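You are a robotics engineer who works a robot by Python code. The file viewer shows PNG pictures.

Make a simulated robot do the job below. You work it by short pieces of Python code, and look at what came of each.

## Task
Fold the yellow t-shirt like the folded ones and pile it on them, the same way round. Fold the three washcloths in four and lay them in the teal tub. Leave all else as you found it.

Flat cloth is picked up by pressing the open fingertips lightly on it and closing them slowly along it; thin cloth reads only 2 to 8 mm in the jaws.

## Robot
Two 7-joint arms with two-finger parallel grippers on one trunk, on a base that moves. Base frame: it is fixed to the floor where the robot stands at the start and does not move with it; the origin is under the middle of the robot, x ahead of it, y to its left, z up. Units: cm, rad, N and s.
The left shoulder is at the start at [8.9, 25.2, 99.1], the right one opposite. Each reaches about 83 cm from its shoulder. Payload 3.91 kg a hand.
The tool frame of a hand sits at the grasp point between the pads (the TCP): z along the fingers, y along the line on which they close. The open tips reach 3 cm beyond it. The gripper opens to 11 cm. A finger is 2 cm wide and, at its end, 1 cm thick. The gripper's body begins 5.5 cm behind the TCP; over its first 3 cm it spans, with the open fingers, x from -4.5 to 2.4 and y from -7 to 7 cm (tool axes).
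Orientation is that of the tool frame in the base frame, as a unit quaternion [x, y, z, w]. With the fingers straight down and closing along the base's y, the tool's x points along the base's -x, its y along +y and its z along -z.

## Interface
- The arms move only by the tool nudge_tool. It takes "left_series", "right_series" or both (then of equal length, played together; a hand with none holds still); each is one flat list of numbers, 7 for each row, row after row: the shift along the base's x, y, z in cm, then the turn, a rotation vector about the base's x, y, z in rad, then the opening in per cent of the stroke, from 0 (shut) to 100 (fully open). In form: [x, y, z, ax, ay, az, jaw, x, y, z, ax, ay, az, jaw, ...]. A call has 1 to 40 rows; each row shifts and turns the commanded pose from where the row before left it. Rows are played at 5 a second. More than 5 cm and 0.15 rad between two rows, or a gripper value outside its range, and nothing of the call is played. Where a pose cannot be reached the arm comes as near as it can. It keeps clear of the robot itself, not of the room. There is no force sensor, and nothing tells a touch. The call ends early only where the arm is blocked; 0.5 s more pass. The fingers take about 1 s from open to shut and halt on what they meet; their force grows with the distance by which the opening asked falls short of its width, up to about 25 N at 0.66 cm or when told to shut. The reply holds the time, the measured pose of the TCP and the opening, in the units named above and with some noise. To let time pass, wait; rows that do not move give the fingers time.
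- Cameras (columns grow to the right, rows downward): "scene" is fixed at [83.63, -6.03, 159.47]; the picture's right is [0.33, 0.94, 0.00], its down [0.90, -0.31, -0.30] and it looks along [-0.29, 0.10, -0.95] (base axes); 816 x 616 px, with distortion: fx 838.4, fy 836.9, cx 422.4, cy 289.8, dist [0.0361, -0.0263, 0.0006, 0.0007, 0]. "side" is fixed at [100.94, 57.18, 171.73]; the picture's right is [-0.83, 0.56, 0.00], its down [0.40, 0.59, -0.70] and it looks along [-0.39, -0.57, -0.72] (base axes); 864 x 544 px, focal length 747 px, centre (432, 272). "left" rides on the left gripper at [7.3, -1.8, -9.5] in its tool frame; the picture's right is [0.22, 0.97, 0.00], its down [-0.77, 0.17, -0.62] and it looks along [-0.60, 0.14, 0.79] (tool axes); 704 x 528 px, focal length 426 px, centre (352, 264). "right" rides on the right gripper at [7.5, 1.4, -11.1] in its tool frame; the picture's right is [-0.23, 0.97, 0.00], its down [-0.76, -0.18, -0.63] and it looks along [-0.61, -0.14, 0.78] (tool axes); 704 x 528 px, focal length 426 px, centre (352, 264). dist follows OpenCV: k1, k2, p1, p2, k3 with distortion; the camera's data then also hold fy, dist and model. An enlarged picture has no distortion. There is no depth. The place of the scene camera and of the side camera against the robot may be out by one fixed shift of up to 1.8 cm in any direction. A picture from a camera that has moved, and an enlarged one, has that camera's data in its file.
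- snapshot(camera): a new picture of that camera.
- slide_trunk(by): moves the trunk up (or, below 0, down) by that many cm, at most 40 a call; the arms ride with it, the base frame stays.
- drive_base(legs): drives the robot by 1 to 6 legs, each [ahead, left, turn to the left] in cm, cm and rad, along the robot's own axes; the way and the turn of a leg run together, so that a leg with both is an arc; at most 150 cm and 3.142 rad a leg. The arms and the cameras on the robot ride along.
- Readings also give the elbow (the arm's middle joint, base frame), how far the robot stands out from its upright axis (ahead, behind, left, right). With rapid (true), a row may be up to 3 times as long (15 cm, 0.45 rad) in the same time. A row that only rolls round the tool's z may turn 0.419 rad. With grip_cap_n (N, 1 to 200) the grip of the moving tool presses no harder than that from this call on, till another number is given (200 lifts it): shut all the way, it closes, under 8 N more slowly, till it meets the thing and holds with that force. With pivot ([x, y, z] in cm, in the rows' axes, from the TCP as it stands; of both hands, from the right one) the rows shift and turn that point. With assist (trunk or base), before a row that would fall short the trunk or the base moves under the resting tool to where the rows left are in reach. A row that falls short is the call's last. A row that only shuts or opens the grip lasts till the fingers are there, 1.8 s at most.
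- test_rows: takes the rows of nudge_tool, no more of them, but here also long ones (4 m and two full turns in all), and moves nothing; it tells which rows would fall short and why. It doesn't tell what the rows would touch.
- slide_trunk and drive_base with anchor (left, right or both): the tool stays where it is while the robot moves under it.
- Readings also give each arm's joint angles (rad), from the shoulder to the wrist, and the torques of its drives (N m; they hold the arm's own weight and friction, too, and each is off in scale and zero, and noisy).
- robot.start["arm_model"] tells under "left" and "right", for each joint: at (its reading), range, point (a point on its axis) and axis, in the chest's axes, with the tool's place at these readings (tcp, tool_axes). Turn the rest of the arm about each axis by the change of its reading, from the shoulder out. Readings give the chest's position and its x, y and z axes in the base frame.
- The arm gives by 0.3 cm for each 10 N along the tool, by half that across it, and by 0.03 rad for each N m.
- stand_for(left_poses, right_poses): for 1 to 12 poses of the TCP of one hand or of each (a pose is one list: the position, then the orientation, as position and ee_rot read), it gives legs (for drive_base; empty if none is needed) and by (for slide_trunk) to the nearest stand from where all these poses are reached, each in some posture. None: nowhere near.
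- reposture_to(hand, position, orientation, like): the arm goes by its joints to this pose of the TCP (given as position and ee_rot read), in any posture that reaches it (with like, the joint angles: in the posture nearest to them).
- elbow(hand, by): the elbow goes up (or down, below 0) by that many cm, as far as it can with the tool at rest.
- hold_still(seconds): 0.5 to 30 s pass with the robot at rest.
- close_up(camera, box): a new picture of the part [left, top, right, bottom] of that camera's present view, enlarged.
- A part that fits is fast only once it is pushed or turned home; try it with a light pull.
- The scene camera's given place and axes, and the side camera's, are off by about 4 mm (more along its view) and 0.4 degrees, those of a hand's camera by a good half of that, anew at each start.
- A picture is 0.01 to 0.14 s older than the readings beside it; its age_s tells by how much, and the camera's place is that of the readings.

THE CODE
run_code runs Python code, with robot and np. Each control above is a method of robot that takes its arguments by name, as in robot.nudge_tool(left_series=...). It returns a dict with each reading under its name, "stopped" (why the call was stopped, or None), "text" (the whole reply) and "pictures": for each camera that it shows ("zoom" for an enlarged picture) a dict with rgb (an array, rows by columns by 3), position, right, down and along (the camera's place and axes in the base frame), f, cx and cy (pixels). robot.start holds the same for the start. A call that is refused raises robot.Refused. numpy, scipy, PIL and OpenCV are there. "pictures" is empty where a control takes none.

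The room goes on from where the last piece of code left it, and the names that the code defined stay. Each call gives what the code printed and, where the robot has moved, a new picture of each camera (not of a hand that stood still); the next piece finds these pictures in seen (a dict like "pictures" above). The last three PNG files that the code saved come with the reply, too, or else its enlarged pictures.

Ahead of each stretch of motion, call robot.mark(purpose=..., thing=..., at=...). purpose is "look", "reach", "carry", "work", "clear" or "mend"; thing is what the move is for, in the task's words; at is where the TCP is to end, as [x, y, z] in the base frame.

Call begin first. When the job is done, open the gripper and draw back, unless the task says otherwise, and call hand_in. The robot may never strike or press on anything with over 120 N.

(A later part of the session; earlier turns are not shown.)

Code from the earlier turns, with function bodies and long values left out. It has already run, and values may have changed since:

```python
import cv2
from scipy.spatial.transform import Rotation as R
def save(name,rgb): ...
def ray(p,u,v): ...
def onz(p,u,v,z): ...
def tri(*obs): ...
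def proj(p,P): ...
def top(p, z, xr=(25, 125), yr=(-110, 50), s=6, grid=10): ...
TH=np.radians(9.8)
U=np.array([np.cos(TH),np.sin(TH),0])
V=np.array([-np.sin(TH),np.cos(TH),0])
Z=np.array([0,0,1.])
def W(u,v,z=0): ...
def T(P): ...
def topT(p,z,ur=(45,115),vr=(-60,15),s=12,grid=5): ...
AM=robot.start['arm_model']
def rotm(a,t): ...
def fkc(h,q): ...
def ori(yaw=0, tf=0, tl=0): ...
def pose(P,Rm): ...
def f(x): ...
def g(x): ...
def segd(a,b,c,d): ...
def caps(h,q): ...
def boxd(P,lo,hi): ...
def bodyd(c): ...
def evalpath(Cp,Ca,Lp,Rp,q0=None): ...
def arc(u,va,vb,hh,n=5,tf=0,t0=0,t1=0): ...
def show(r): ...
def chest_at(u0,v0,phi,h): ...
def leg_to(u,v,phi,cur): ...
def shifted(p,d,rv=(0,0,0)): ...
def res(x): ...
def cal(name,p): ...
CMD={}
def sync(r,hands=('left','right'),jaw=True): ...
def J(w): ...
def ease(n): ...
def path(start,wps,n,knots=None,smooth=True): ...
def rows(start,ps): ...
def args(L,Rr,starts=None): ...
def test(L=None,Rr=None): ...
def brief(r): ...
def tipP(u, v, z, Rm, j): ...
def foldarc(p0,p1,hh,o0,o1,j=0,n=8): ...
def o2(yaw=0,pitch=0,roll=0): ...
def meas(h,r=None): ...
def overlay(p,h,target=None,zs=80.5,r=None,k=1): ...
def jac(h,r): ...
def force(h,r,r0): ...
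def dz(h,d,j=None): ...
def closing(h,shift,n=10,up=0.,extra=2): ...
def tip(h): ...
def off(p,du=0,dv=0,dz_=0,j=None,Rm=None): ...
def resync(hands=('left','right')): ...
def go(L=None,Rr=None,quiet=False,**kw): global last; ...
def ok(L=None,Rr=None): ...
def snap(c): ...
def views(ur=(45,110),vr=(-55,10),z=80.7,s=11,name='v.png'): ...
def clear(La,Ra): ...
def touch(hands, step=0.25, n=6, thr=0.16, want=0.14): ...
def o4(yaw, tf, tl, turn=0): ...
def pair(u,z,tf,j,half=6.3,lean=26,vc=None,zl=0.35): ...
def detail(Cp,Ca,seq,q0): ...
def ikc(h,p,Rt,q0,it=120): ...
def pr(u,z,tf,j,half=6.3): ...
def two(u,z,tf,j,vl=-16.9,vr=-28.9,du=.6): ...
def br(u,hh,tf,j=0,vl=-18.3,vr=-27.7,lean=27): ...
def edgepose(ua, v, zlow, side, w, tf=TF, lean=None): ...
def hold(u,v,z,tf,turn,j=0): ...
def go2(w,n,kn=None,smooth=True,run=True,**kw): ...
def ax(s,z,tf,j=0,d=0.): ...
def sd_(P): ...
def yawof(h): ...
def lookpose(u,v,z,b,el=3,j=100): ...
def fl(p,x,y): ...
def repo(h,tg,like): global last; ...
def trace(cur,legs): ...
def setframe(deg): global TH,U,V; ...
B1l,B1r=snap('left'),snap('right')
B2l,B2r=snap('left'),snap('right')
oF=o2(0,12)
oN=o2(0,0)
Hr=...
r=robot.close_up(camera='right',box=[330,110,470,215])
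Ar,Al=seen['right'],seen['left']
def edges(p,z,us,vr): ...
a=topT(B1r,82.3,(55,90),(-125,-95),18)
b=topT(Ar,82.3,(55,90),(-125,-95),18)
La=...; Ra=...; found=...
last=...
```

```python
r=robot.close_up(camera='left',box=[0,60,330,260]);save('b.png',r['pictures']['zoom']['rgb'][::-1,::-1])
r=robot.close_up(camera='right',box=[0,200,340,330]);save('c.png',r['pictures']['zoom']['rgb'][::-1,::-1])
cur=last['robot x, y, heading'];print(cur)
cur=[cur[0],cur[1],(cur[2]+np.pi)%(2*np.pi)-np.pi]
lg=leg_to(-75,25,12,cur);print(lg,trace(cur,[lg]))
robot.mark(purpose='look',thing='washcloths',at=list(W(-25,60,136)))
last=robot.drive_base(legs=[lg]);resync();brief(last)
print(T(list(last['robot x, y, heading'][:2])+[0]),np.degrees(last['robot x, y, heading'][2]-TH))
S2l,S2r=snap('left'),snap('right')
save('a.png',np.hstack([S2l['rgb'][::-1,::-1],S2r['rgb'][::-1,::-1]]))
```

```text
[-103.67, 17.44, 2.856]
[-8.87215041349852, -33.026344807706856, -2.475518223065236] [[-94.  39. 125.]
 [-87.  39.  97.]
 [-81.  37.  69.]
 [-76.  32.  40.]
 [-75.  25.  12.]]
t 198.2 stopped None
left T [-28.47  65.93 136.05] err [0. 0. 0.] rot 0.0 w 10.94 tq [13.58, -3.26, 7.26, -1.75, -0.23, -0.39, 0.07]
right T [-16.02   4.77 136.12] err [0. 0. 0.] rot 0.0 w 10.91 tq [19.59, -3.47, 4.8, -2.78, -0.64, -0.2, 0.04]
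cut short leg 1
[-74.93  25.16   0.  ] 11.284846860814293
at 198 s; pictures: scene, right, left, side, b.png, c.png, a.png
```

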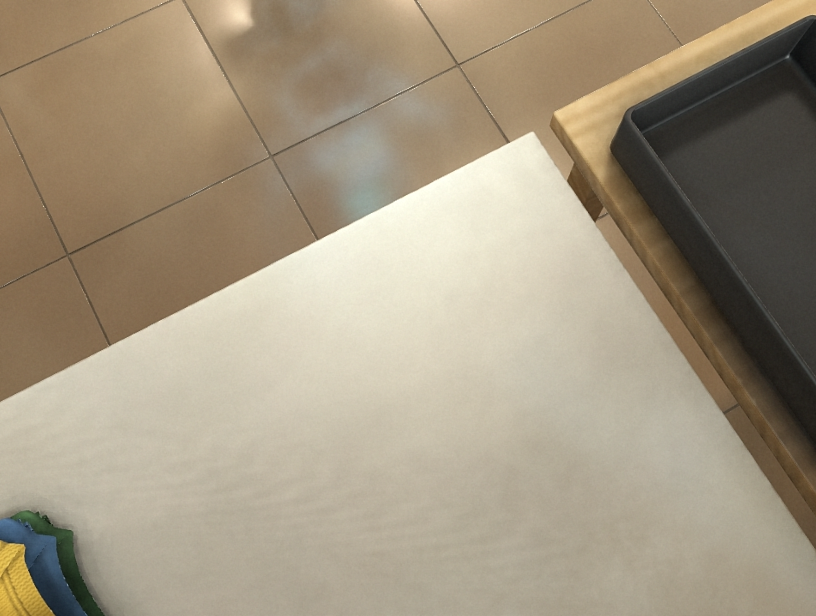

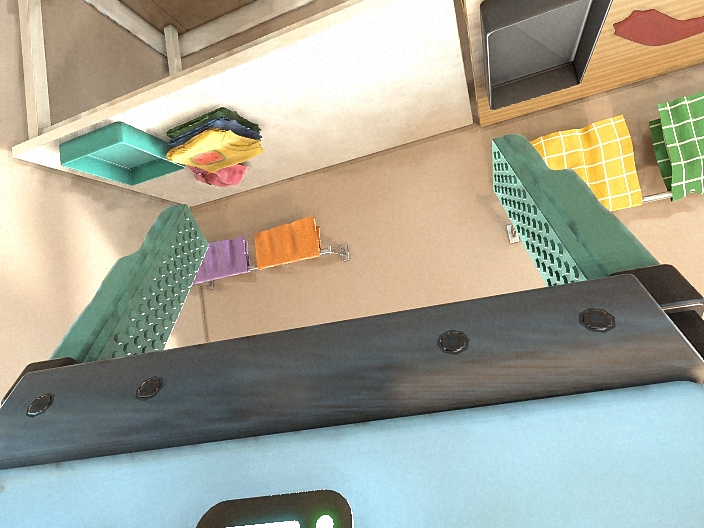

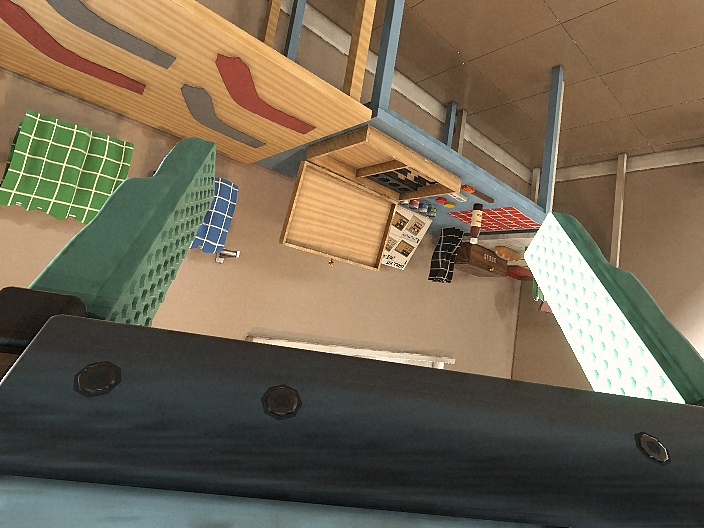

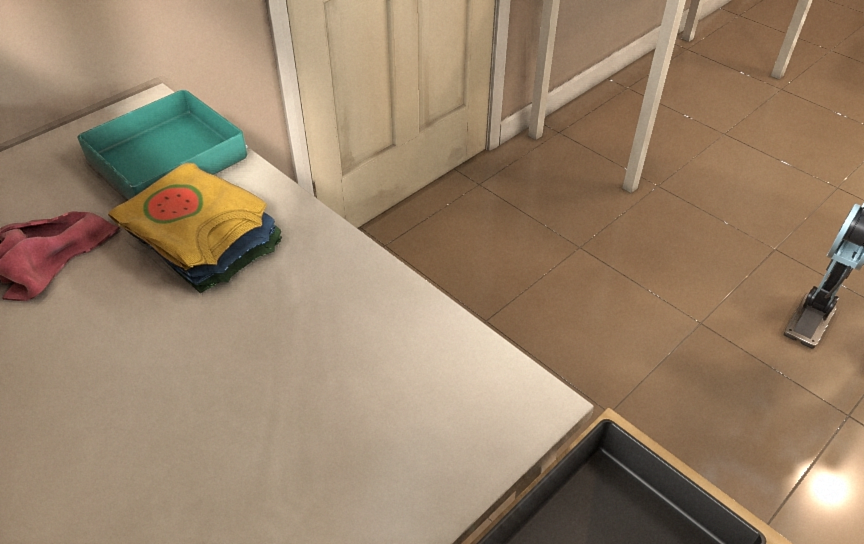

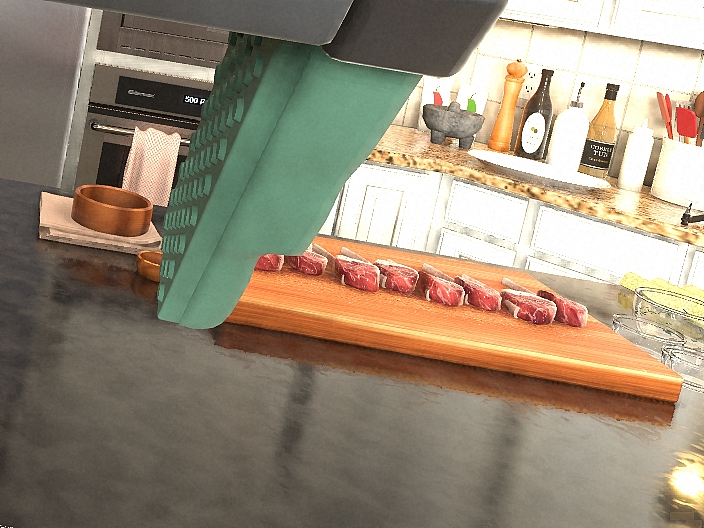

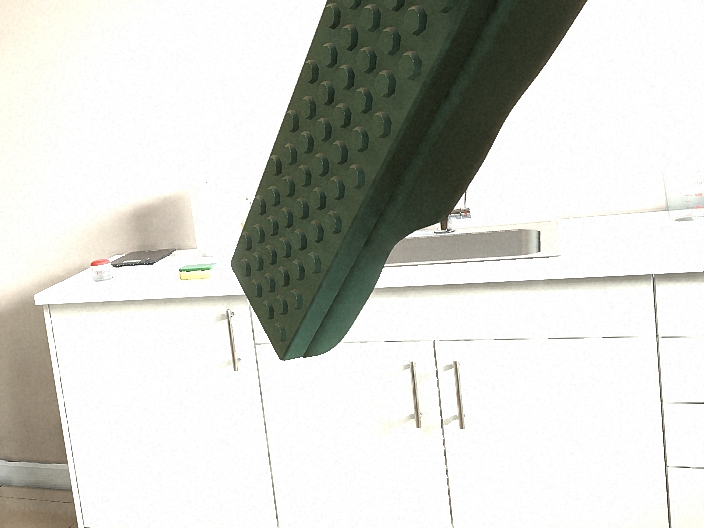

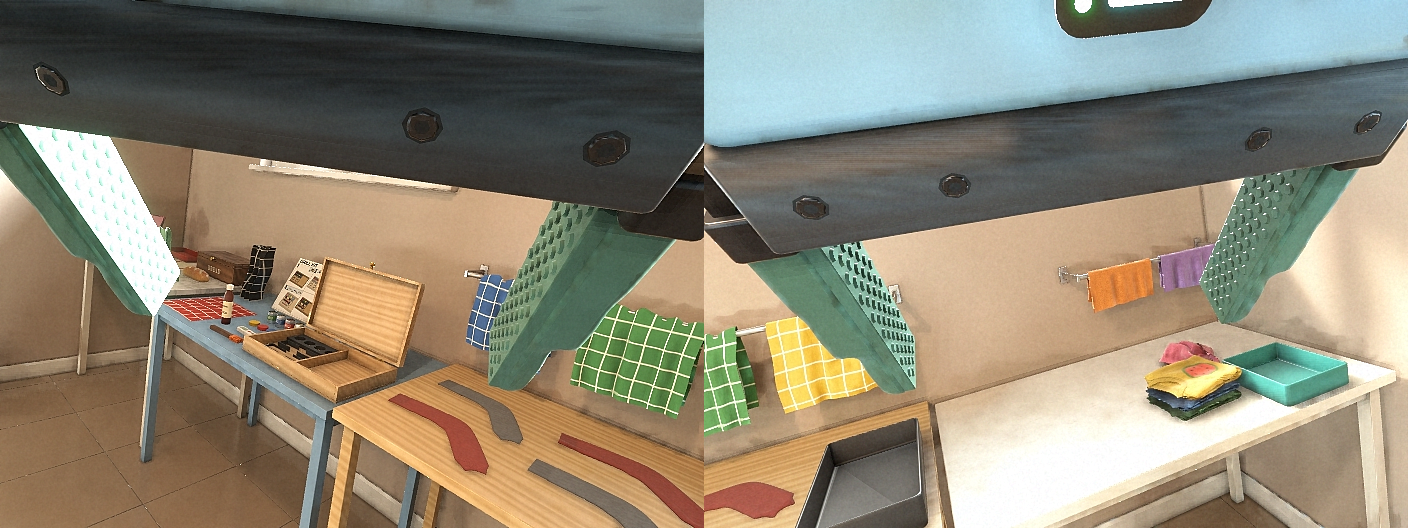

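```python
pr=snap('right'); pl=snap('left')
save('r.png',pr['rgb'][::-1,::-1]); save('l.png',pl['rgb'][::-1,::-1])
print({k:last[k] for k in last if k not in('pictures','text')})
```

```text
{'stopped': None, 't': 198.2, 'left_position': [-39.28, 60.12, 136.05], 'left_ee_rot': [-0.341, 0.859, 0.139, 0.356], 'left_gripper_width': 10.94, 'left_joint angles': [2.646, 0.763, -1.396, 1.593, -1.834, 1.862, -2.08], 'left_joint torques': [13.58, -3.26, 7.26, -1.75, -0.23, -0.39, 0.07], 'left_elbow': [-70.39, 64.4, 131.7], 'right_position': [-16.6, 1.97, 136.12], 'right_ee_rot': [0.005, 0.924, -0.003, 0.382], 'right_gripper_width': 10.91, 'right_joint angles': [2.656, 0.78, -1.412, 1.588, -1.829, 1.854, -2.101], 'right_joint torques': [19.59, -3.47, 4.8, -2.78, -0.64, -0.2, 0.04], 'right_elbow': [-37.22, -22.0, 131.7], 'trunk travel left (down, up)': [-41.9, 9.6], 'robot x, y, heading': [-78.12, 12.04, 0.368], 'stands out': [59.0, 28.0, 54.0, 54.0], 'chest position': [-74.56, 13.35, 116.52], 'chest axes': [[0.8454, 0.3297, -0.4202], [-0.3635, 0.9316, -0.0006], [0.3912, 0.1532, 0.9074]], 'cut short': 'leg 1'}
at 198 s; pictures: r.png, l.png
```

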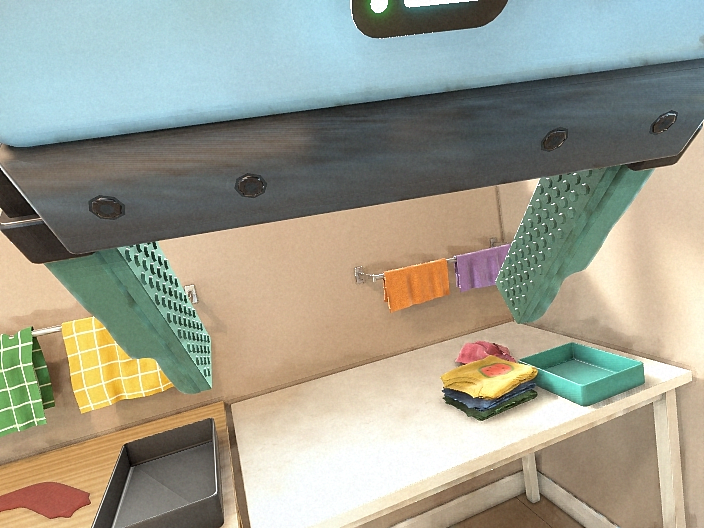

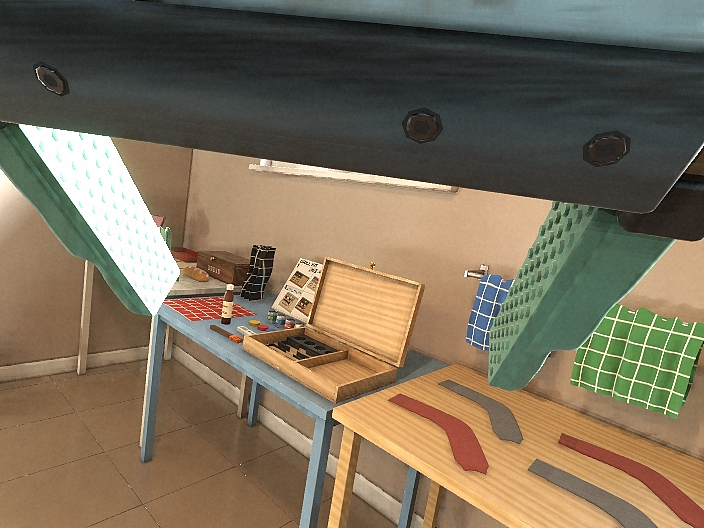

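```python
zr=robot.close_up(camera='right',box=[165,190,365,340])['pictures']['zoom']
save('zr.png',zr['rgb'][::-1,::-1])
print(zr['rgb'].shape,zr['f'],zr['cx'],zr['cy'],T(zr['position']))
zr2=robot.close_up(camera='right',box=[40,80,290,220])['pictures']['zoom']
save('zr2.png',zr2['rgb'][::-1,::-1])
```

```text
(528, 704, 3) 1497.8 658.2 260.5 [-28.78   9.59 138.67]
at 198 s; pictures: zr.png, zr2.png
```

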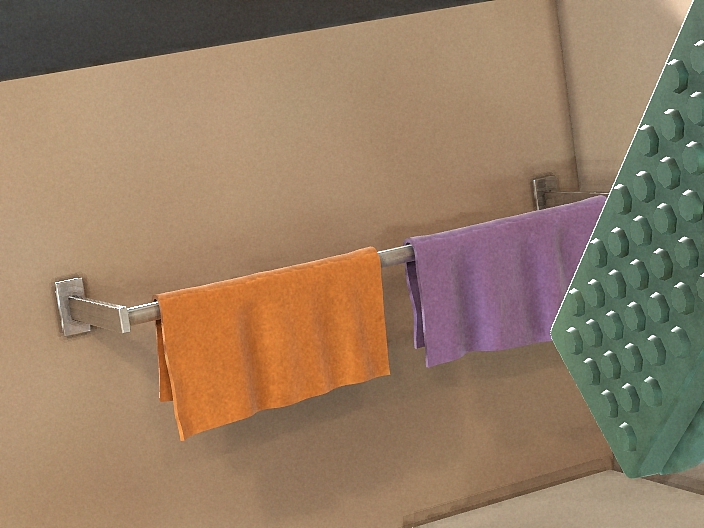

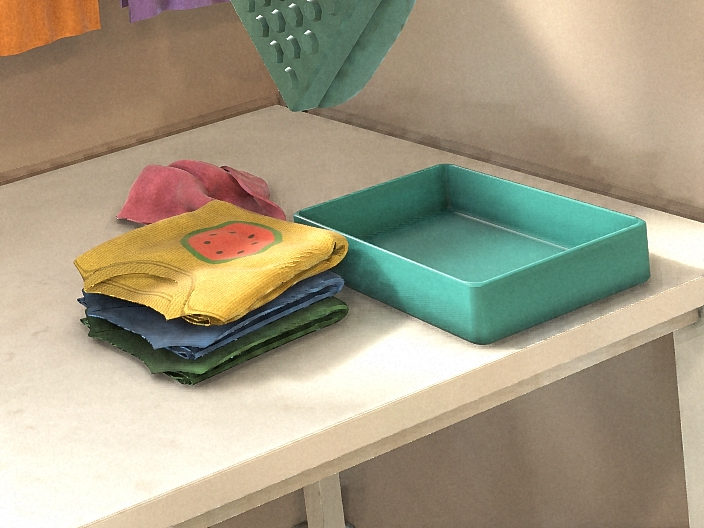

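```python
def onu(p,x,y,u):
    o,d=ray(p,x,y);return T(o+d*(u-o@U)/(d@U))
def fl(p,x,y): return (p,p['rgb'].shape[1]-1-x,p['rgb'].shape[0]-1-y)
ZR=zr;ZR2=zr2
print('table far corner',T(onz(*fl(zr,611,470),80.3)),T(onz(*fl(zr,415,526),80.3)))
print('tub corners',[T(onz(*fl(zr2,x,y),86.9)).round(1) for x,y in[(292,213),(443,164),(647,220),(478,286)]])
for uw in(120,122,124):
    print(uw,'plates',onu(*fl(zr,68,306),uw).round(1),onu(*fl(zr,543,193),uw).round(1))
for u in(106,108,110,112,114):
    print(u,'railend',onu(*fl(zr,128,318),u).round(1),'rail',onu(*fl(zr,395,257),u).round(1),'orange',[onu(*fl(zr,x,y),u-1.3).round(1) for x,y in[(162,298),(377,250),(181,440),(389,375)]],'back',onu(*fl(zr,160,401),u+1.3).round(1))
    print('    purple',[onu(*fl(zr,x,y),u-1.3).round(1) for x,y in[(412,241),(606,197),(427,367)]],onu(*fl(zr,415,348),u+1.3).round(1))
```

```text
table far corner [ 120.35 -107.76   80.3 ] [120.4  -79.57  80.3 ]
tub corners [array([ 72.9, -70.6,  86.9]), array([ 72.9, -91.5,  86.9]), array([ 50.2, -92.3,  86.9]), array([ 49.6, -70.9,  86.9])]
120 plates [120.  -41.4 114.5] [ 120.  -102.5  115.8]
122 plates [122.  -42.  114.2] [ 122.  -104.   115.5]
124 plates [124.  -42.7 113.9] [ 124.  -105.5  115.2]
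106 railend [106.  -42.5 114.4] rail [106.  -72.9 114.6] orange [array([104.7, -45.8, 115.8]), array([104.7, -70.1, 116. ]), array([104.7, -45.5, 101.6]), array([104.7, -69.5, 102.9])] back [107.3 -45.  105.3]
    purple [array([104.7, -74.3, 116.1]), array([104.7, -98.9, 116.3]), array([104.7, -74.1, 102.8])] [107.3 -74.6 104.4]
108 railend [108.  -43.2 114. ] rail [108.  -74.1 114.3] orange [array([106.7, -46.6, 115.5]), array([106.7, -71.3, 115.6]), array([106.7, -46.3, 101. ]), array([106.7, -70.7, 102.4])] back [109.3 -45.8 104.8]
    purple [array([106.7, -75.6, 115.8]), array([ 106.7, -100.6,  116. ]), array([106.7, -75.4, 102.2])] [109.3 -75.8 103.9]
110 railend [110.  -44.  113.7] rail [110.  -75.3 113.9] orange [array([108.7, -47.5, 115.2]), array([108.7, -72.5, 115.3]), array([108.7, -47.2, 100.5]), array([108.7, -71.9, 101.8])] back [111.3 -46.6 104.3]
    purple [array([108.7, -76.8, 115.4]), array([ 108.7, -102.2,  115.6]), array([108.7, -76.6, 101.7])] [111.3 -77.1 103.4]
112 railend [112.  -44.8 113.3] rail [112.  -76.5 113.6] orange [array([110.7, -48.3, 114.8]), array([110.7, -73.7, 114.9]), array([110.7, -48. ,  99.9]), array([110.7, -73.1, 101.3])] back [113.3 -47.4 103.8]
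    purple [array([110.7, -78.1, 115.1]), array([ 110.7, -103.8,  115.3]), array([110.7, -77.9, 101.1])] [113.3 -78.3 102.9]
114 railend [114.  -45.6 113. ] rail [114.  -77.8 113.2] orange [array([112.7, -49.1, 114.5]), array([112.7, -74.9, 114.6]), array([112.7, -48.8,  99.4]), array([112.7, -74.3, 100.8])] back [115.3 -48.2 103.3]
    purple [array([112.7, -79.3, 114.8]), array([ 112.7, -105.4,  115. ]), array([112.7, -79.1, 100.6])] [115.3 -79.6 102.4]
at 198 s; pictures: none, as the robot has not moved
```

```python
print(AM['left']['range'])
def simu(stand,pairs,q0=None,n=6,verbose=True,start=None):
    Cp,Ca=chest_at(*stand) if stand is not None else (np.array(last['chest position']),np.array(last['chest axes']).T)
    q={h:np.array(last[h+'_joint angles']) for h in('left','right')} if q0 is None else dict(q0)
    cur={}
    for h in q:
        x,Rx,_,_=fkc(h,q[h]);cur[h]=(Cp+Ca@x,Ca@Rx,0)
    for i,pr_ in enumerate(pairs):
        tg={'left':pr_[0] or cur['left'],'right':pr_[1] or cur['right']}
        ps={h:path(cur[h],[tg[h]],n,smooth=False) for h in q}
        worst=0;da=db=99;ev=0;w6=0
        for k in range(n):
            c={}
            for h in q:
                P,Rm,_=ps[h][k];q[h],ep,er=ikc(h,Ca.T@(P-Cp),Ca.T@Rm,q[h]);worst=max(worst,ep+20*er)
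                c[h]=caps(h,q[h]);db=min(db,bodyd(c[h]));w6=max(w6,abs(q[h][5]))
            da=min(da,min(segd(a,b,e,f_)-r1_-r2_ for a,b,r1_ in c['left'] for e,f_,r2_ in c['right']))
            E={h:T(Cp+Ca@fkc(h,q[h])[2][3]) for h in q};ev=min(ev,E['right'][1])
        cur=tg
        if verbose:print(i,'err %.1f arms %.1f body %.1f w6 %.2f minElbV %.0f'%(worst,da,db,w6,ev),'EL',E['left'].round(0),'ER',E['right'].round(0),'q4',q['left'][3].round(2),q['right'][3].round(2),'q7',q['left'][6].round(1),q['right'][6].round(1))
    return q
def railpair(vl,vr,tf,ll,lr,back,j,ur=104.,zr_=114.6):
    out=[]
    for v,Rm in((vl,o4(90,tf,-ll)),(vr,o4(-90,tf,lr))):
        out.append(tipP(ur-back*np.sin(np.radians(tf)),v,zr_+back*np.cos(np.radians(tf)),Rm,j))
    return tuple(out)
for st in[(31,-48,0,17),(31,-52,-10,17)]:
    print(st)
    simu(st,[railpair(-47.5,-67,55,10,10,12,45),railpair(-47.5,-67,55,10,10,0,45),railpair(-47.5,-67,55,10,10,12,45),
      (tipP(70,-18,95,o4(90,20,-10),0),tipP(70,-37.5,95,o4(-90,20,10),0)),(tipP(65,-18,81,o4(90,40,-10),0),tipP(65,-37.5,81,o4(-90,40,10),0)),
      railpair(-66,-85.5,45,25,-5,18,45),railpair(-76,-95.5,45,25,-5,0,45)])
```

```text
[[-1.15192, 2.96706], [-0.40143, 2.56563], [-2.56563, 2.56563], [0.03491, 2.51327], [-2.86234, 2.86234], [-2.00713, 2.00713], [-3.00197, 3.00197]]
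(31, -48, 0, 17)
0 err 0.0 arms 4.6 body 9.7 w6 1.81 minElbV -95 EL [ 69. -16. 124.] ER [ 62. -95. 121.] q4 1.64 1.85 q7 -0.3 -0.6
1 err 0.0 arms 4.6 body 14.8 w6 1.41 minElbV -95 EL [ 70. -18. 120.] ER [ 65. -92. 118.] q4 1.31 1.53 q7 -0.5 -0.7
2 err 0.0 arms 4.6 body 13.6 w6 1.45 minElbV -95 EL [ 69. -16. 124.] ER [ 62. -95. 121.] q4 1.64 1.85 q7 -0.3 -0.6
3 err 0.0 arms 4.6 body 6.6 w6 1.61 minElbV -93 EL [ 43.  10. 115.] ER [ 71. -71. 113.] q4 2.48 1.96 q7 -0.6 0.3
4 err 3.8 arms 5.0 body 4.2 w6 1.68 minElbV -71 EL [ 23. -13.  87.] ER [ 68. -66. 106.] q4 2.49 2.03 q7 -1.6 0.7
5 err 5.9 arms 4.2 body 4.4 w6 1.99 minElbV -100 EL [ 67. -36. 121.] ER [ 55. -99. 127.] q4 1.04 1.62 q7 -0.7 -0.9
6 err 8.9 arms 5.3 body 7.3 w6 1.49 minElbV -100 EL [ 66. -38. 121.] ER [ 59. -98. 122.] q4 0.51 1.15 q7 -0.7 -1.3
(31, -52, -10, 17)
0 err 0.0 arms 4.6 body 10.6 w6 1.81 minElbV -101 EL [ 71. -15. 123.] ER [ 61. -95. 123.] q4 1.89 1.65 q7 -0.3 -0.6
1 err 0.0 arms 4.6 body 14.2 w6 1.49 minElbV -94 EL [ 73. -17. 119.] ER [ 64. -90. 119.] q4 1.61 1.27 q7 -0.4 -0.8
2 err 0.0 arms 4.6 body 12.5 w6 1.54 minElbV -95 EL [ 71. -15. 123.] ER [ 61. -95. 123.] q4 1.89 1.65 q7 -0.3 -0.6
3 err 1.2 arms 4.6 body 4.5 w6 1.56 minElbV -93 EL [ 39.   5. 121.] ER [ 66. -72. 113.] q4 2.49 1.68 q7 -0.8 0.2
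4 err 4.0 arms 5.7 body 2.3 w6 1.54 minElbV -72 EL [ 27.   1. 109.] ER [ 64. -68. 106.] q4 2.49 1.8 q7 -0.8 0.6
5 err 8.5 arms 4.3 body 3.5 w6 1.59 minElbV -101 EL [ 70. -28. 132.] ER [  54. -100.  129.] q4 1.42 1.48 q7 -0.3 -0.9
6 err 0.0 arms 5.3 body 10.0 w6 1.39 minElbV -100 EL [ 70. -44. 123.] ER [ 59. -98. 122.] q4 0.56 0.95 q7 -0.7 -1.3
at 198 s; pictures: none, as the robot has not moved
```

```python
a=overlay(pl,'left');b=overlay(pr,'right')
save('ov.png',np.hstack([a[::-1,::-1],b[::-1,::-1]]))
for h,p in(('left',pl),('right',pr)):
    P,Rm,w=meas(h)
    print(h,Rm.T@(np.array(p['position'])-P),Rm.T@np.array(p['right']),Rm.T@np.array(p['along']))
    P0=np.array(robot.start[h+'_position']);R0_=R.from_quat(robot.start[h+'_ee_rot']).as_matrix();p0=robot.start['pictures'][h]
    print('  start',R0_.T@(np.array(p0['position'])-P0),R0_.T@np.array(p0['right']),R0_.T@np.array(p0['along']),[k for k in p0])
save('st.png',np.hstack([robot.start['pictures'][h]['rgb'][::-1,::-1] for h in('left','right')]))
cur=last['robot x, y, heading']
lg=[leg_to(31,-47,0,cur)];print(lg);print(trace(cur,lg))
```

```text
left [ 6.72 -2.8  -9.36] [ 0.22  0.98 -0.  ] [-0.6   0.14  0.78]
  start [ 7.32 -1.77 -9.55] [ 0.22  0.98 -0.  ] [-0.6   0.14  0.79] ['position', 'right', 'down', 'along', 'f', 'cx', 'cy', 'age_s', 'rgb']
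right [  7.7    2.42 -11.28] [-0.22  0.97 -0.01] [-0.61 -0.13  0.78]
  start [  7.46   1.45 -11.05] [-0.23  0.97 -0.  ] [-0.61 -0.14  0.78] ['position', 'right', 'down', 'along', 'f', 'cx', 'cy', 'age_s', 'rgb']
[[98.48173809743211, -82.35959088687082, -0.19695773330455568]]
[[-53.  12.   9.]
 [-31.  -1.   7.]
 [-10. -16.   5.]
 [ 11. -31.   2.]
 [ 31. -47.  -0.]]
at 198 s; pictures: ov.png, st.png
```

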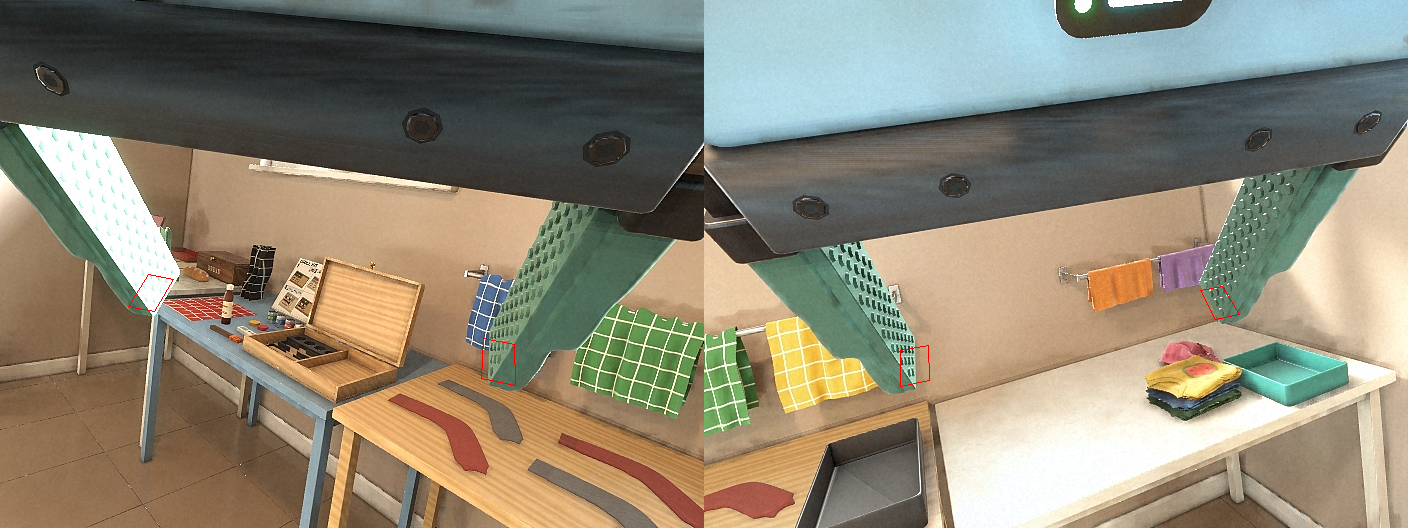

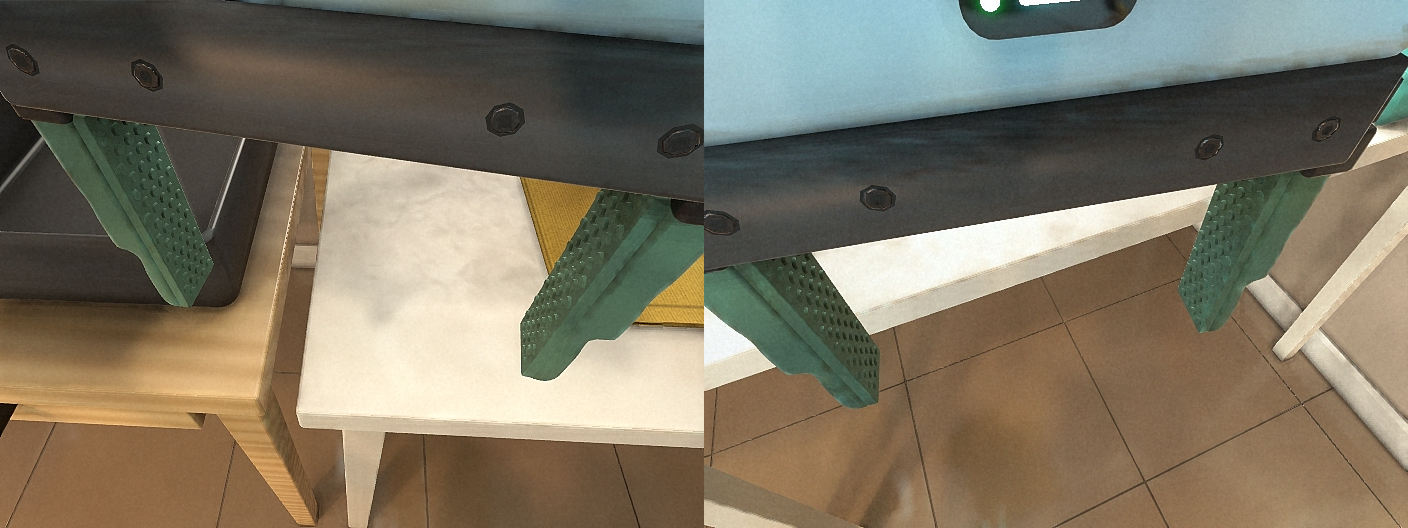

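```python
robot.mark(purpose='reach',thing='orange washcloth',at=[float(x) for x in W(86,-57,130)])
last=robot.drive_base(legs=lg);resync()
print(last['text'][:1500])
c=last['robot x, y, heading'];print(T([c[0],c[1],0]),np.degrees(c[2]-TH))
```

```text
t: 205.8
left_position: [84.21, 0.24, 136.09]
left_ee_rot: [-0.257, 0.887, 0.104, 0.368]
left_gripper_width: 10.94
left_joint angles: [2.646, 0.763, -1.396, 1.593, -1.834, 1.862, -2.08]
left_joint torques: [13.86, -3.24, 7.06, -1.52, -0.23, -0.39, 0.09]
left_elbow: [54.51, 10.42, 131.7]
right_position: [95.44, -61.14, 136.17]
right_ee_rot: [0.093, 0.92, -0.04, 0.38]
right_gripper_width: 10.91
right_joint angles: [2.658, 0.78, -1.412, 1.588, -1.829, 1.854, -2.101]
right_joint torques: [19.25, -3.24, 4.66, -2.47, -0.61, -0.25, 0.01]
right_elbow: [70.8, -80.81, 131.7]
trunk travel left (down, up): [-41.9, 9.6]
robot x, y, heading: [36.74, -39.84, 0.183]
stands out: [59.0, 28.0, 54.0, 54.0]
chest position: [40.73, -38.95, 116.49]
chest axes: [[0.8929, 0.1634, -0.4196], [-0.1802, 0.9836, -0.0003], [0.4126, 0.0759, 0.9077]]
[ 29.42 -45.51   0.  ] 0.6851276508940638
at 206 s; pictures: scene, right, left, side
```

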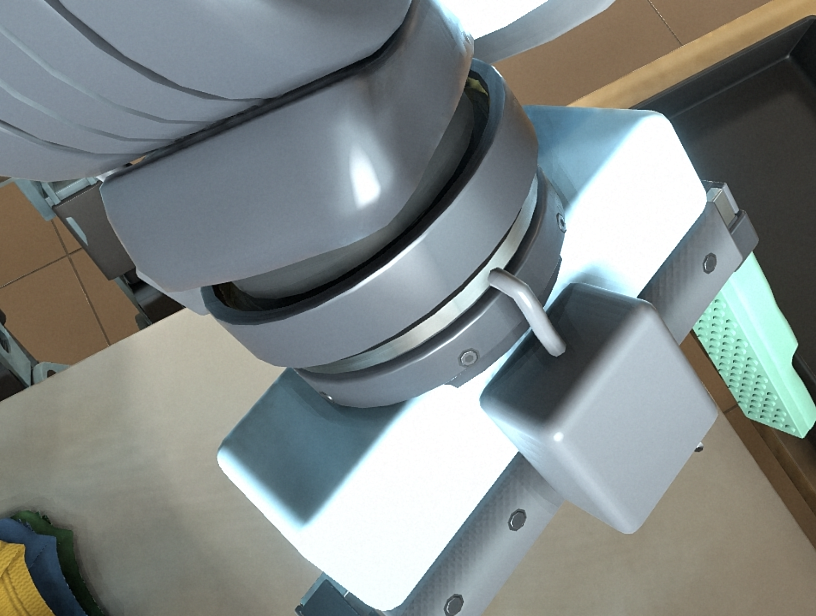

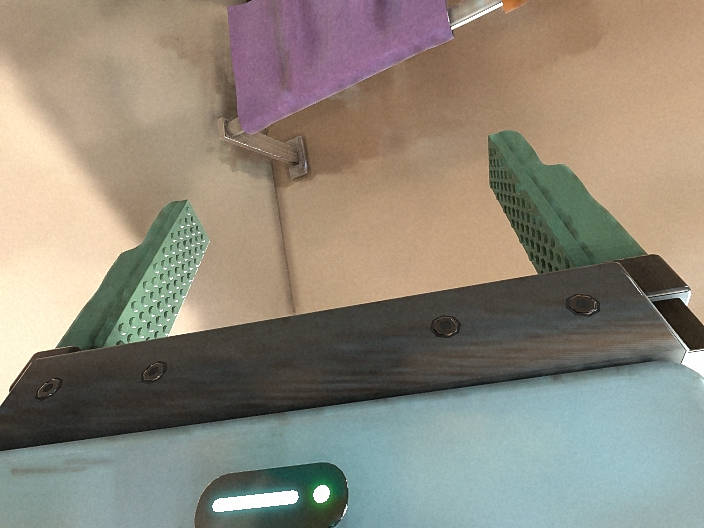

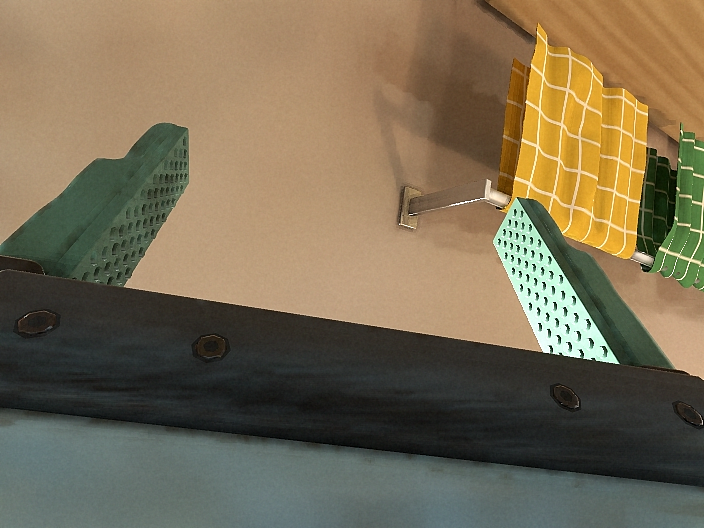

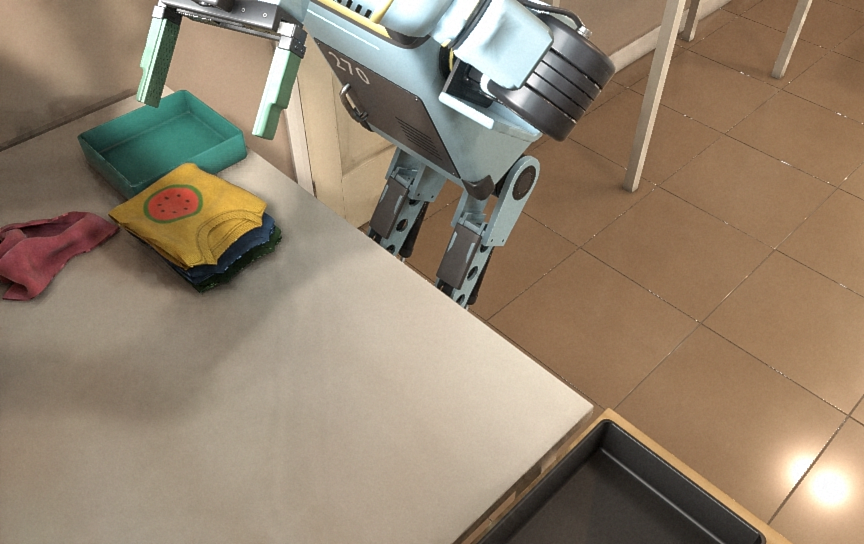

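```python
A1=seen['right']
A1z=robot.close_up(camera='right',box=[200,0,540,255])['pictures']['zoom']
save('a.png',A1z['rgb'][::-1,::-1])
save('ov.png',np.hstack([overlay(seen['left'],'left')[::-1,::-1],overlay(seen['right'],'right')[::-1,::-1]]))
for h in('left','right'):
    p=seen[h];P,Rm,w=meas(h);print(h,Rm.T@(np.array(p['position'])-P))
print('plate',[T(x[0]).round(1) for x in[tri((A1,300,157),fl(ZR,543,193))]],tri((A1,300,157),fl(ZR,543,193))[1])
r_=tri((A1,452,36),fl(ZR,412,241));print('purple top left',T(r_[0]).round(1),r_[1])
```

```text
left [  6.72  -1.81 -10.04]
right [  7.73   2.49 -11.6 ]
plate [array([ 118.5, -101. ,  116.1])] [0.28, 0.28]
purple top left [108.1 -76.1 115.8] [0.37, 0.37]
at 206 s; pictures: a.png, ov.png
```

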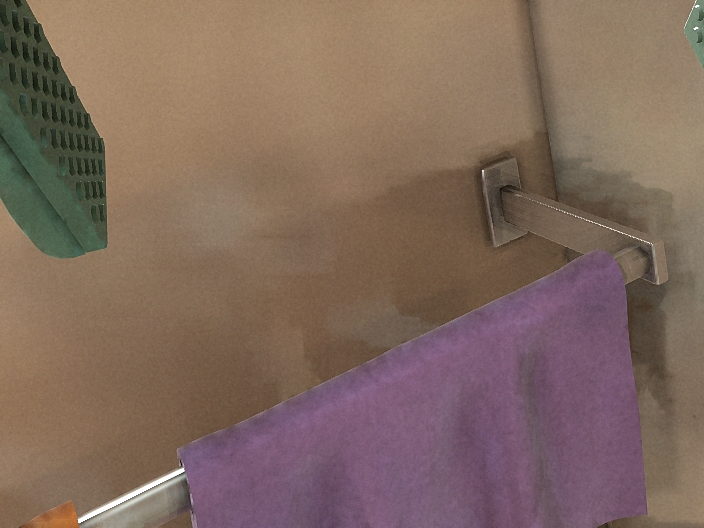

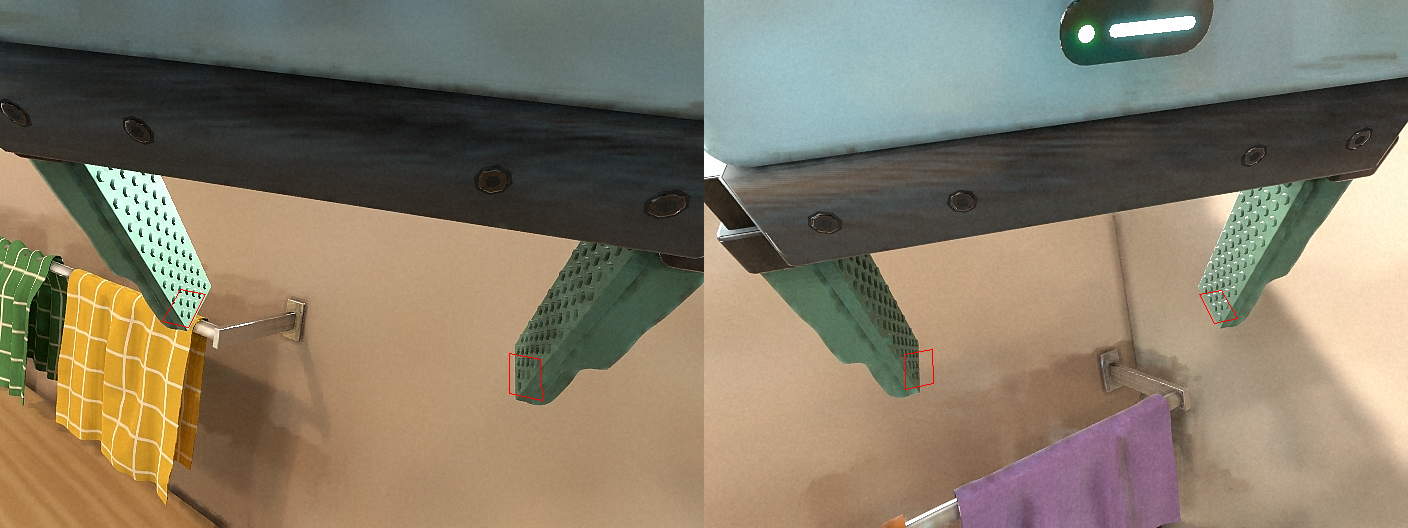

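```python
CMD['left']=(CMD['left'][0],CMD['left'][1],100);CMD['right']=(CMD['right'][0],CMD['right'][1],100)
a=tipP(91,-49,128,o4(90,55,-10),46);b=tipP(91,-69,128,o4(-90,55,10),46)
La=path(CMD['left'],[a],18);Ra=path(CMD['right'],[b],18)
print(clear(La,Ra));simu(None,[(a,b),railpair(-49.3,-68.7,55,10,10,-.5,46,108,114.5)])
if ok(La,Ra):
    robot.mark(purpose='reach',thing='orange washcloth',at=[float(x) for x in a[0]])
    go(La,Ra)
    print(T(last['left_elbow']),T(last['right_elbow']))
```

```text
(0.0, 5.1, 8.6, 1.45, 1.86)
0 err 0.0 arms 5.1 body 8.6 w6 1.83 minElbV -94 EL [ 66. -18. 129.] ER [ 58. -94. 124.] q4 1.45 1.77 q7 -0.4 -0.7
1 err 0.0 arms 4.5 body 12.9 w6 1.41 minElbV -93 EL [ 68. -26. 121.] ER [ 65. -87. 118.] q4 0.71 1.2 q7 -0.7 -1.0
t 210.1 stopped None
left T [ 88.7  -48.54 129.68] err [ 0.12 -0.06 -0.01] rot 0.005 w 5.05 tq [17.42, 1.66, 8.15, -1.54, -0.35, -0.29, 0.05]
right T [ 88.67 -69.59 129.61] err [ 0.09 -0.07 -0.08] rot 0.002 w 5.08 tq [21.36, -2.1, 5.88, -2.1, -0.53, -0.42, -0.05]
[ 65.85 -17.69 128.69] [ 57.81 -94.11 124.19]
at 210 s; pictures: scene, right, left, side
```

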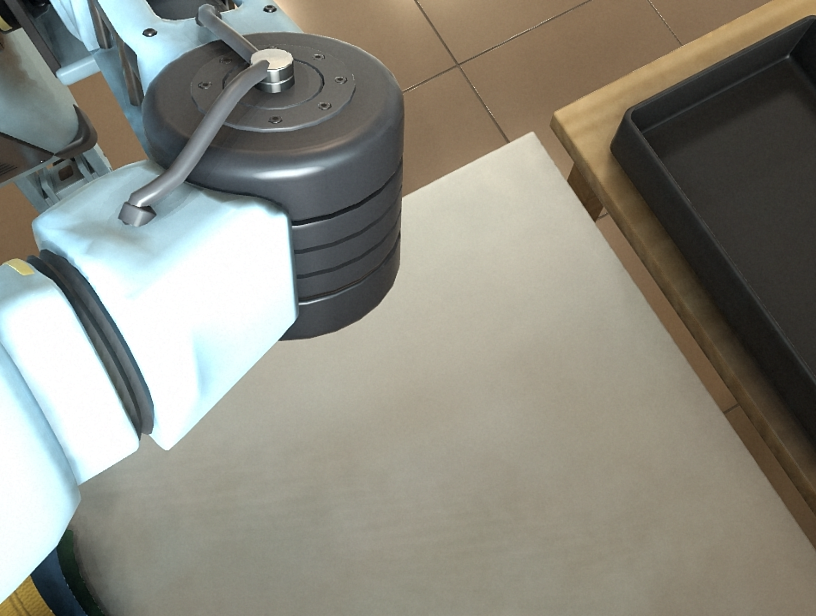

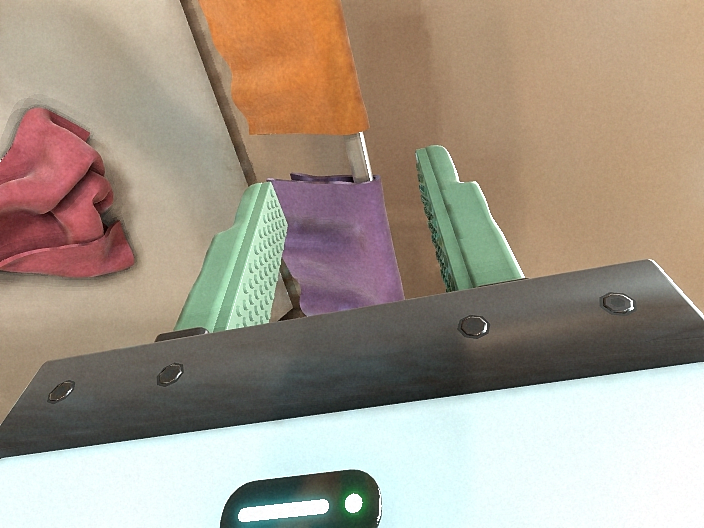

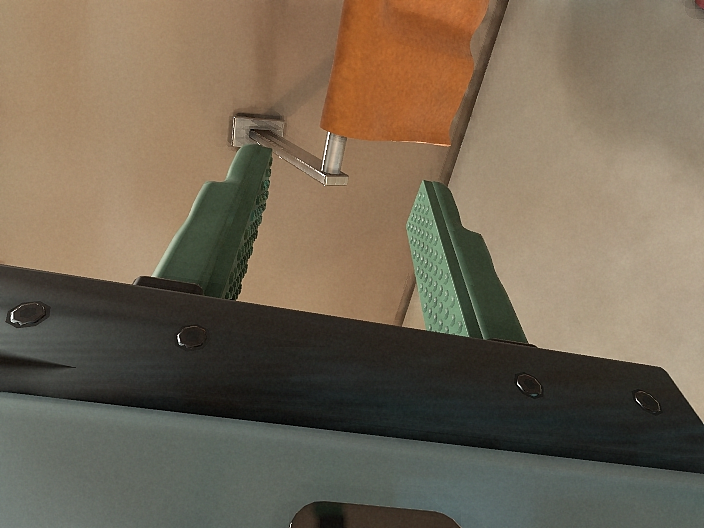

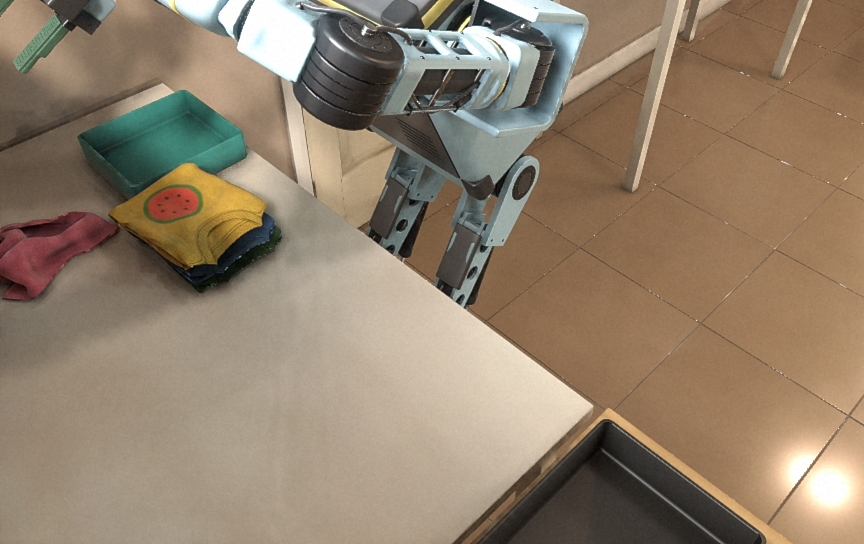

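```python
B1l=seen['left'];B1r=seen['right']
def cu(c,box): return robot.close_up(camera=c,box=list(box))['pictures']['zoom']
B1lz=cu('left',[220,20,500,230]);B1rz=cu('right',[210,70,410,220]);B1red=cu('right',[0,90,260,285])
save('a.png',B1lz['rgb']);save('b.png',B1rz['rgb']);save('c.png',B1red['rgb'])
for h in('left','right'):
    p=seen[h];P,Rm,w=meas(h);print(h,Rm.T@(np.array(p['position'])-P),T(p['position']))
```

```text
left [  7.    -1.48 -10.39] [ 80.2  -53.59 137.5 ]
right [  7.7    2.09 -11.4 ] [ 79.59 -63.97 138.54]
at 210 s; pictures: a.png, b.png, c.png
```

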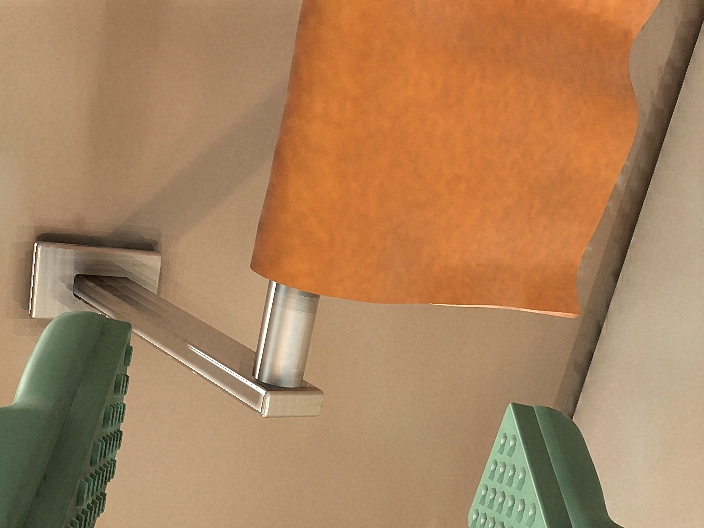

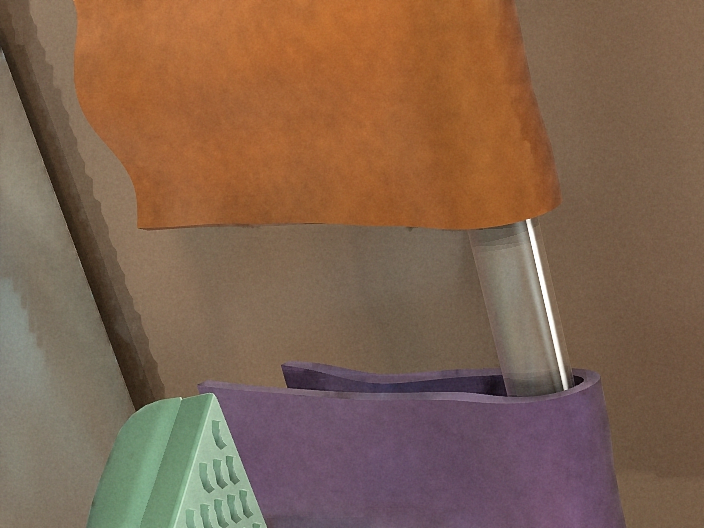

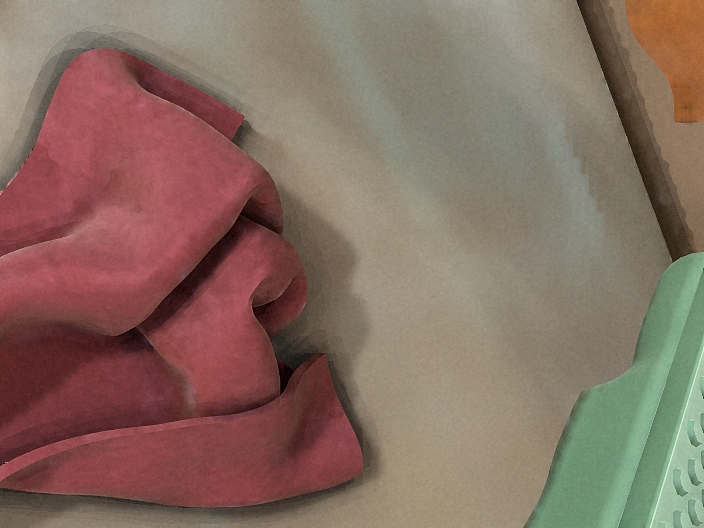

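```python
def tt(name,*o):
    x,e=tri(*o);print(name,T(x).round(2),e);return T(x)
tt('purple FL',(B1rz,198,384),fl(ZR,427,367))
tt('purple BL',(B1rz,282,364),fl(ZR,415,348))
tt('orange FR',(B1rz,139,229),fl(ZR,389,375))
tt('orange FL',(B1lz,578,316),fl(ZR,181,440))
tt('bracket front top',(B1lz,265,417),fl(ZR,121,308))
tt('bracket front bot',(B1lz,319,415),fl(ZR,123,332))
tt('plate',(B1lz,95,283),fl(ZR,68,306))
tt('purple FR',fl(A1z,647,515),fl(ZR,647,330))
# rail as a line: planes of sight
def planeline(p,a,b):
    o,d1=ray(p,*a);_,d2=ray(p,*b);n=np.cross(d1,d2);n/=np.linalg.norm(n);return T(o),T(n)
for nm,p,pts in(('L',B1lz,[(294,292),(279,378)]),('R',B1rz,[(504,226),(540,390)])):
    for q in pts:
        print(nm,[onu(p,*q,u).round(2) for u in(106,108,110)])
for u in(106,108,110):print('A1',onu(*fl(A1z,160,500),u).round(2),onu(*fl(A1z,636,262),u).round(2),'ZR',onu(*fl(ZR,143,313),u).round(2),onu(*fl(ZR,395,257),u).round(2))
```

```text
purple FL [107.59 -75.67 102.05] [0.22, 0.22]
purple BL [109.47 -75.73 103.9 ] [0.19, 0.19]
orange FR [107.16 -70.77 102.32] [0.19, 0.19]
orange FL [107.71 -46.51 100.91] [0.24, 0.24]
bracket front top [107.87 -42.4  115.45] [0.31, 0.31]
bracket front bot [108.08 -42.32 112.97] [0.26, 0.26]
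plate [123.42 -42.42 114.14] [0.17, 0.17]
purple FR [ 106.1  -101.32  100.66] [1.68, 1.68]
L [array([106.  , -46.99, 117.1 ]), array([108.  , -46.48, 115.51]), array([110.  , -45.97, 113.93])]
L [array([106.  , -44.31, 117.  ]), array([108.  , -43.59, 115.41]), array([110.  , -42.87, 113.82])]
R [array([106.  , -70.95, 116.66]), array([108.  , -71.47, 115.01]), array([110.  , -72.  , 113.35])]
R [array([106.  , -74.82, 116.63]), array([108.  , -75.64, 114.98]), array([110.  , -76.46, 113.32])]
A1 [106.   -74.3  115.99] [ 106.   -100.65  116.07] ZR [106.   -44.11 114.57] [106.   -72.87 114.62]
A1 [108.   -74.6  114.64] [ 108.   -102.49  114.74] ZR [108.   -44.9  114.22] [108.   -74.09 114.27]
A1 [110.   -74.89 113.3 ] [ 110.   -104.33  113.4 ] ZR [110.   -45.7  113.86] [110.   -75.32 113.91]
at 210 s; pictures: none, as the robot has not moved
```

```python
def railp(h,v,tf,lean,back,j,ur,zr_,side=0.):
    Rm=o4(90,tf,-lean) if h=='left' else o4(-90,tf,lean)
    t=np.radians(tf)
    return tipP(ur-back*np.sin(t)+side*np.cos(t),v,zr_+back*np.cos(t)+side*np.sin(t),Rm,j)
RL=(109.5,114.25);RR=(109.25,114.0)
a=railp('left',-49.3,72,10,4.5,46,*RL);b=railp('right',-68.8,40,10,4.5,46,*RR)
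a2=railp('left',-49.3,72,10,-.6,46,*RL);b2=railp('right',-68.8,40,10,-.6,46,*RR)
La=path(CMD['left'],[railp('left',-49.3,70,10,9,46,*RL),a],12);Ra=path(CMD['right'],[railp('right',-68.8,42,10,9,46,*RR),b],12)
print(clear(La+[a2],Ra+[b2]));simu(None,[(a,b),(a2,b2)])
if ok(La+[a2],Ra+[b2]) if False else ok(La+path(a,[a2],3),Ra+path(b,[b2],3)):
    robot.mark(purpose='reach',thing='orange washcloth',at=[float(x) for x in a2[0]])
    go(La,Ra)
```

```text
(0.0, 5.1, 11.4, 0.74, 1.47)
0 err 0.0 arms 5.1 body 12.8 w6 1.41 minElbV -93 EL [ 68. -19. 119.] ER [ 66. -83. 123.] q4 1.21 0.95 q7 -0.3 -1.2
1 err 0.0 arms 7.3 body 14.6 w6 1.24 minElbV -83 EL [ 68. -23. 118.] ER [ 67. -80. 121.] q4 0.91 0.74 q7 -0.4 -1.3
t 213.0 stopped None
left T [102.57 -48.81 116.54] err [ 0.16 -0.03 -0.01] rot 0.004 w 5.05 tq [20.33, 1.13, 8.86, 0.16, -0.47, -0.26, 0.09]
right T [104.58 -69.35 119.64] err [ 0.12 -0.03 -0.07] rot 0.004 w 5.08 tq [29.52, -0.41, 4.95, 0.2, -0.17, -0.5, -0.04]
at 213 s; pictures: scene, right, left, side
```

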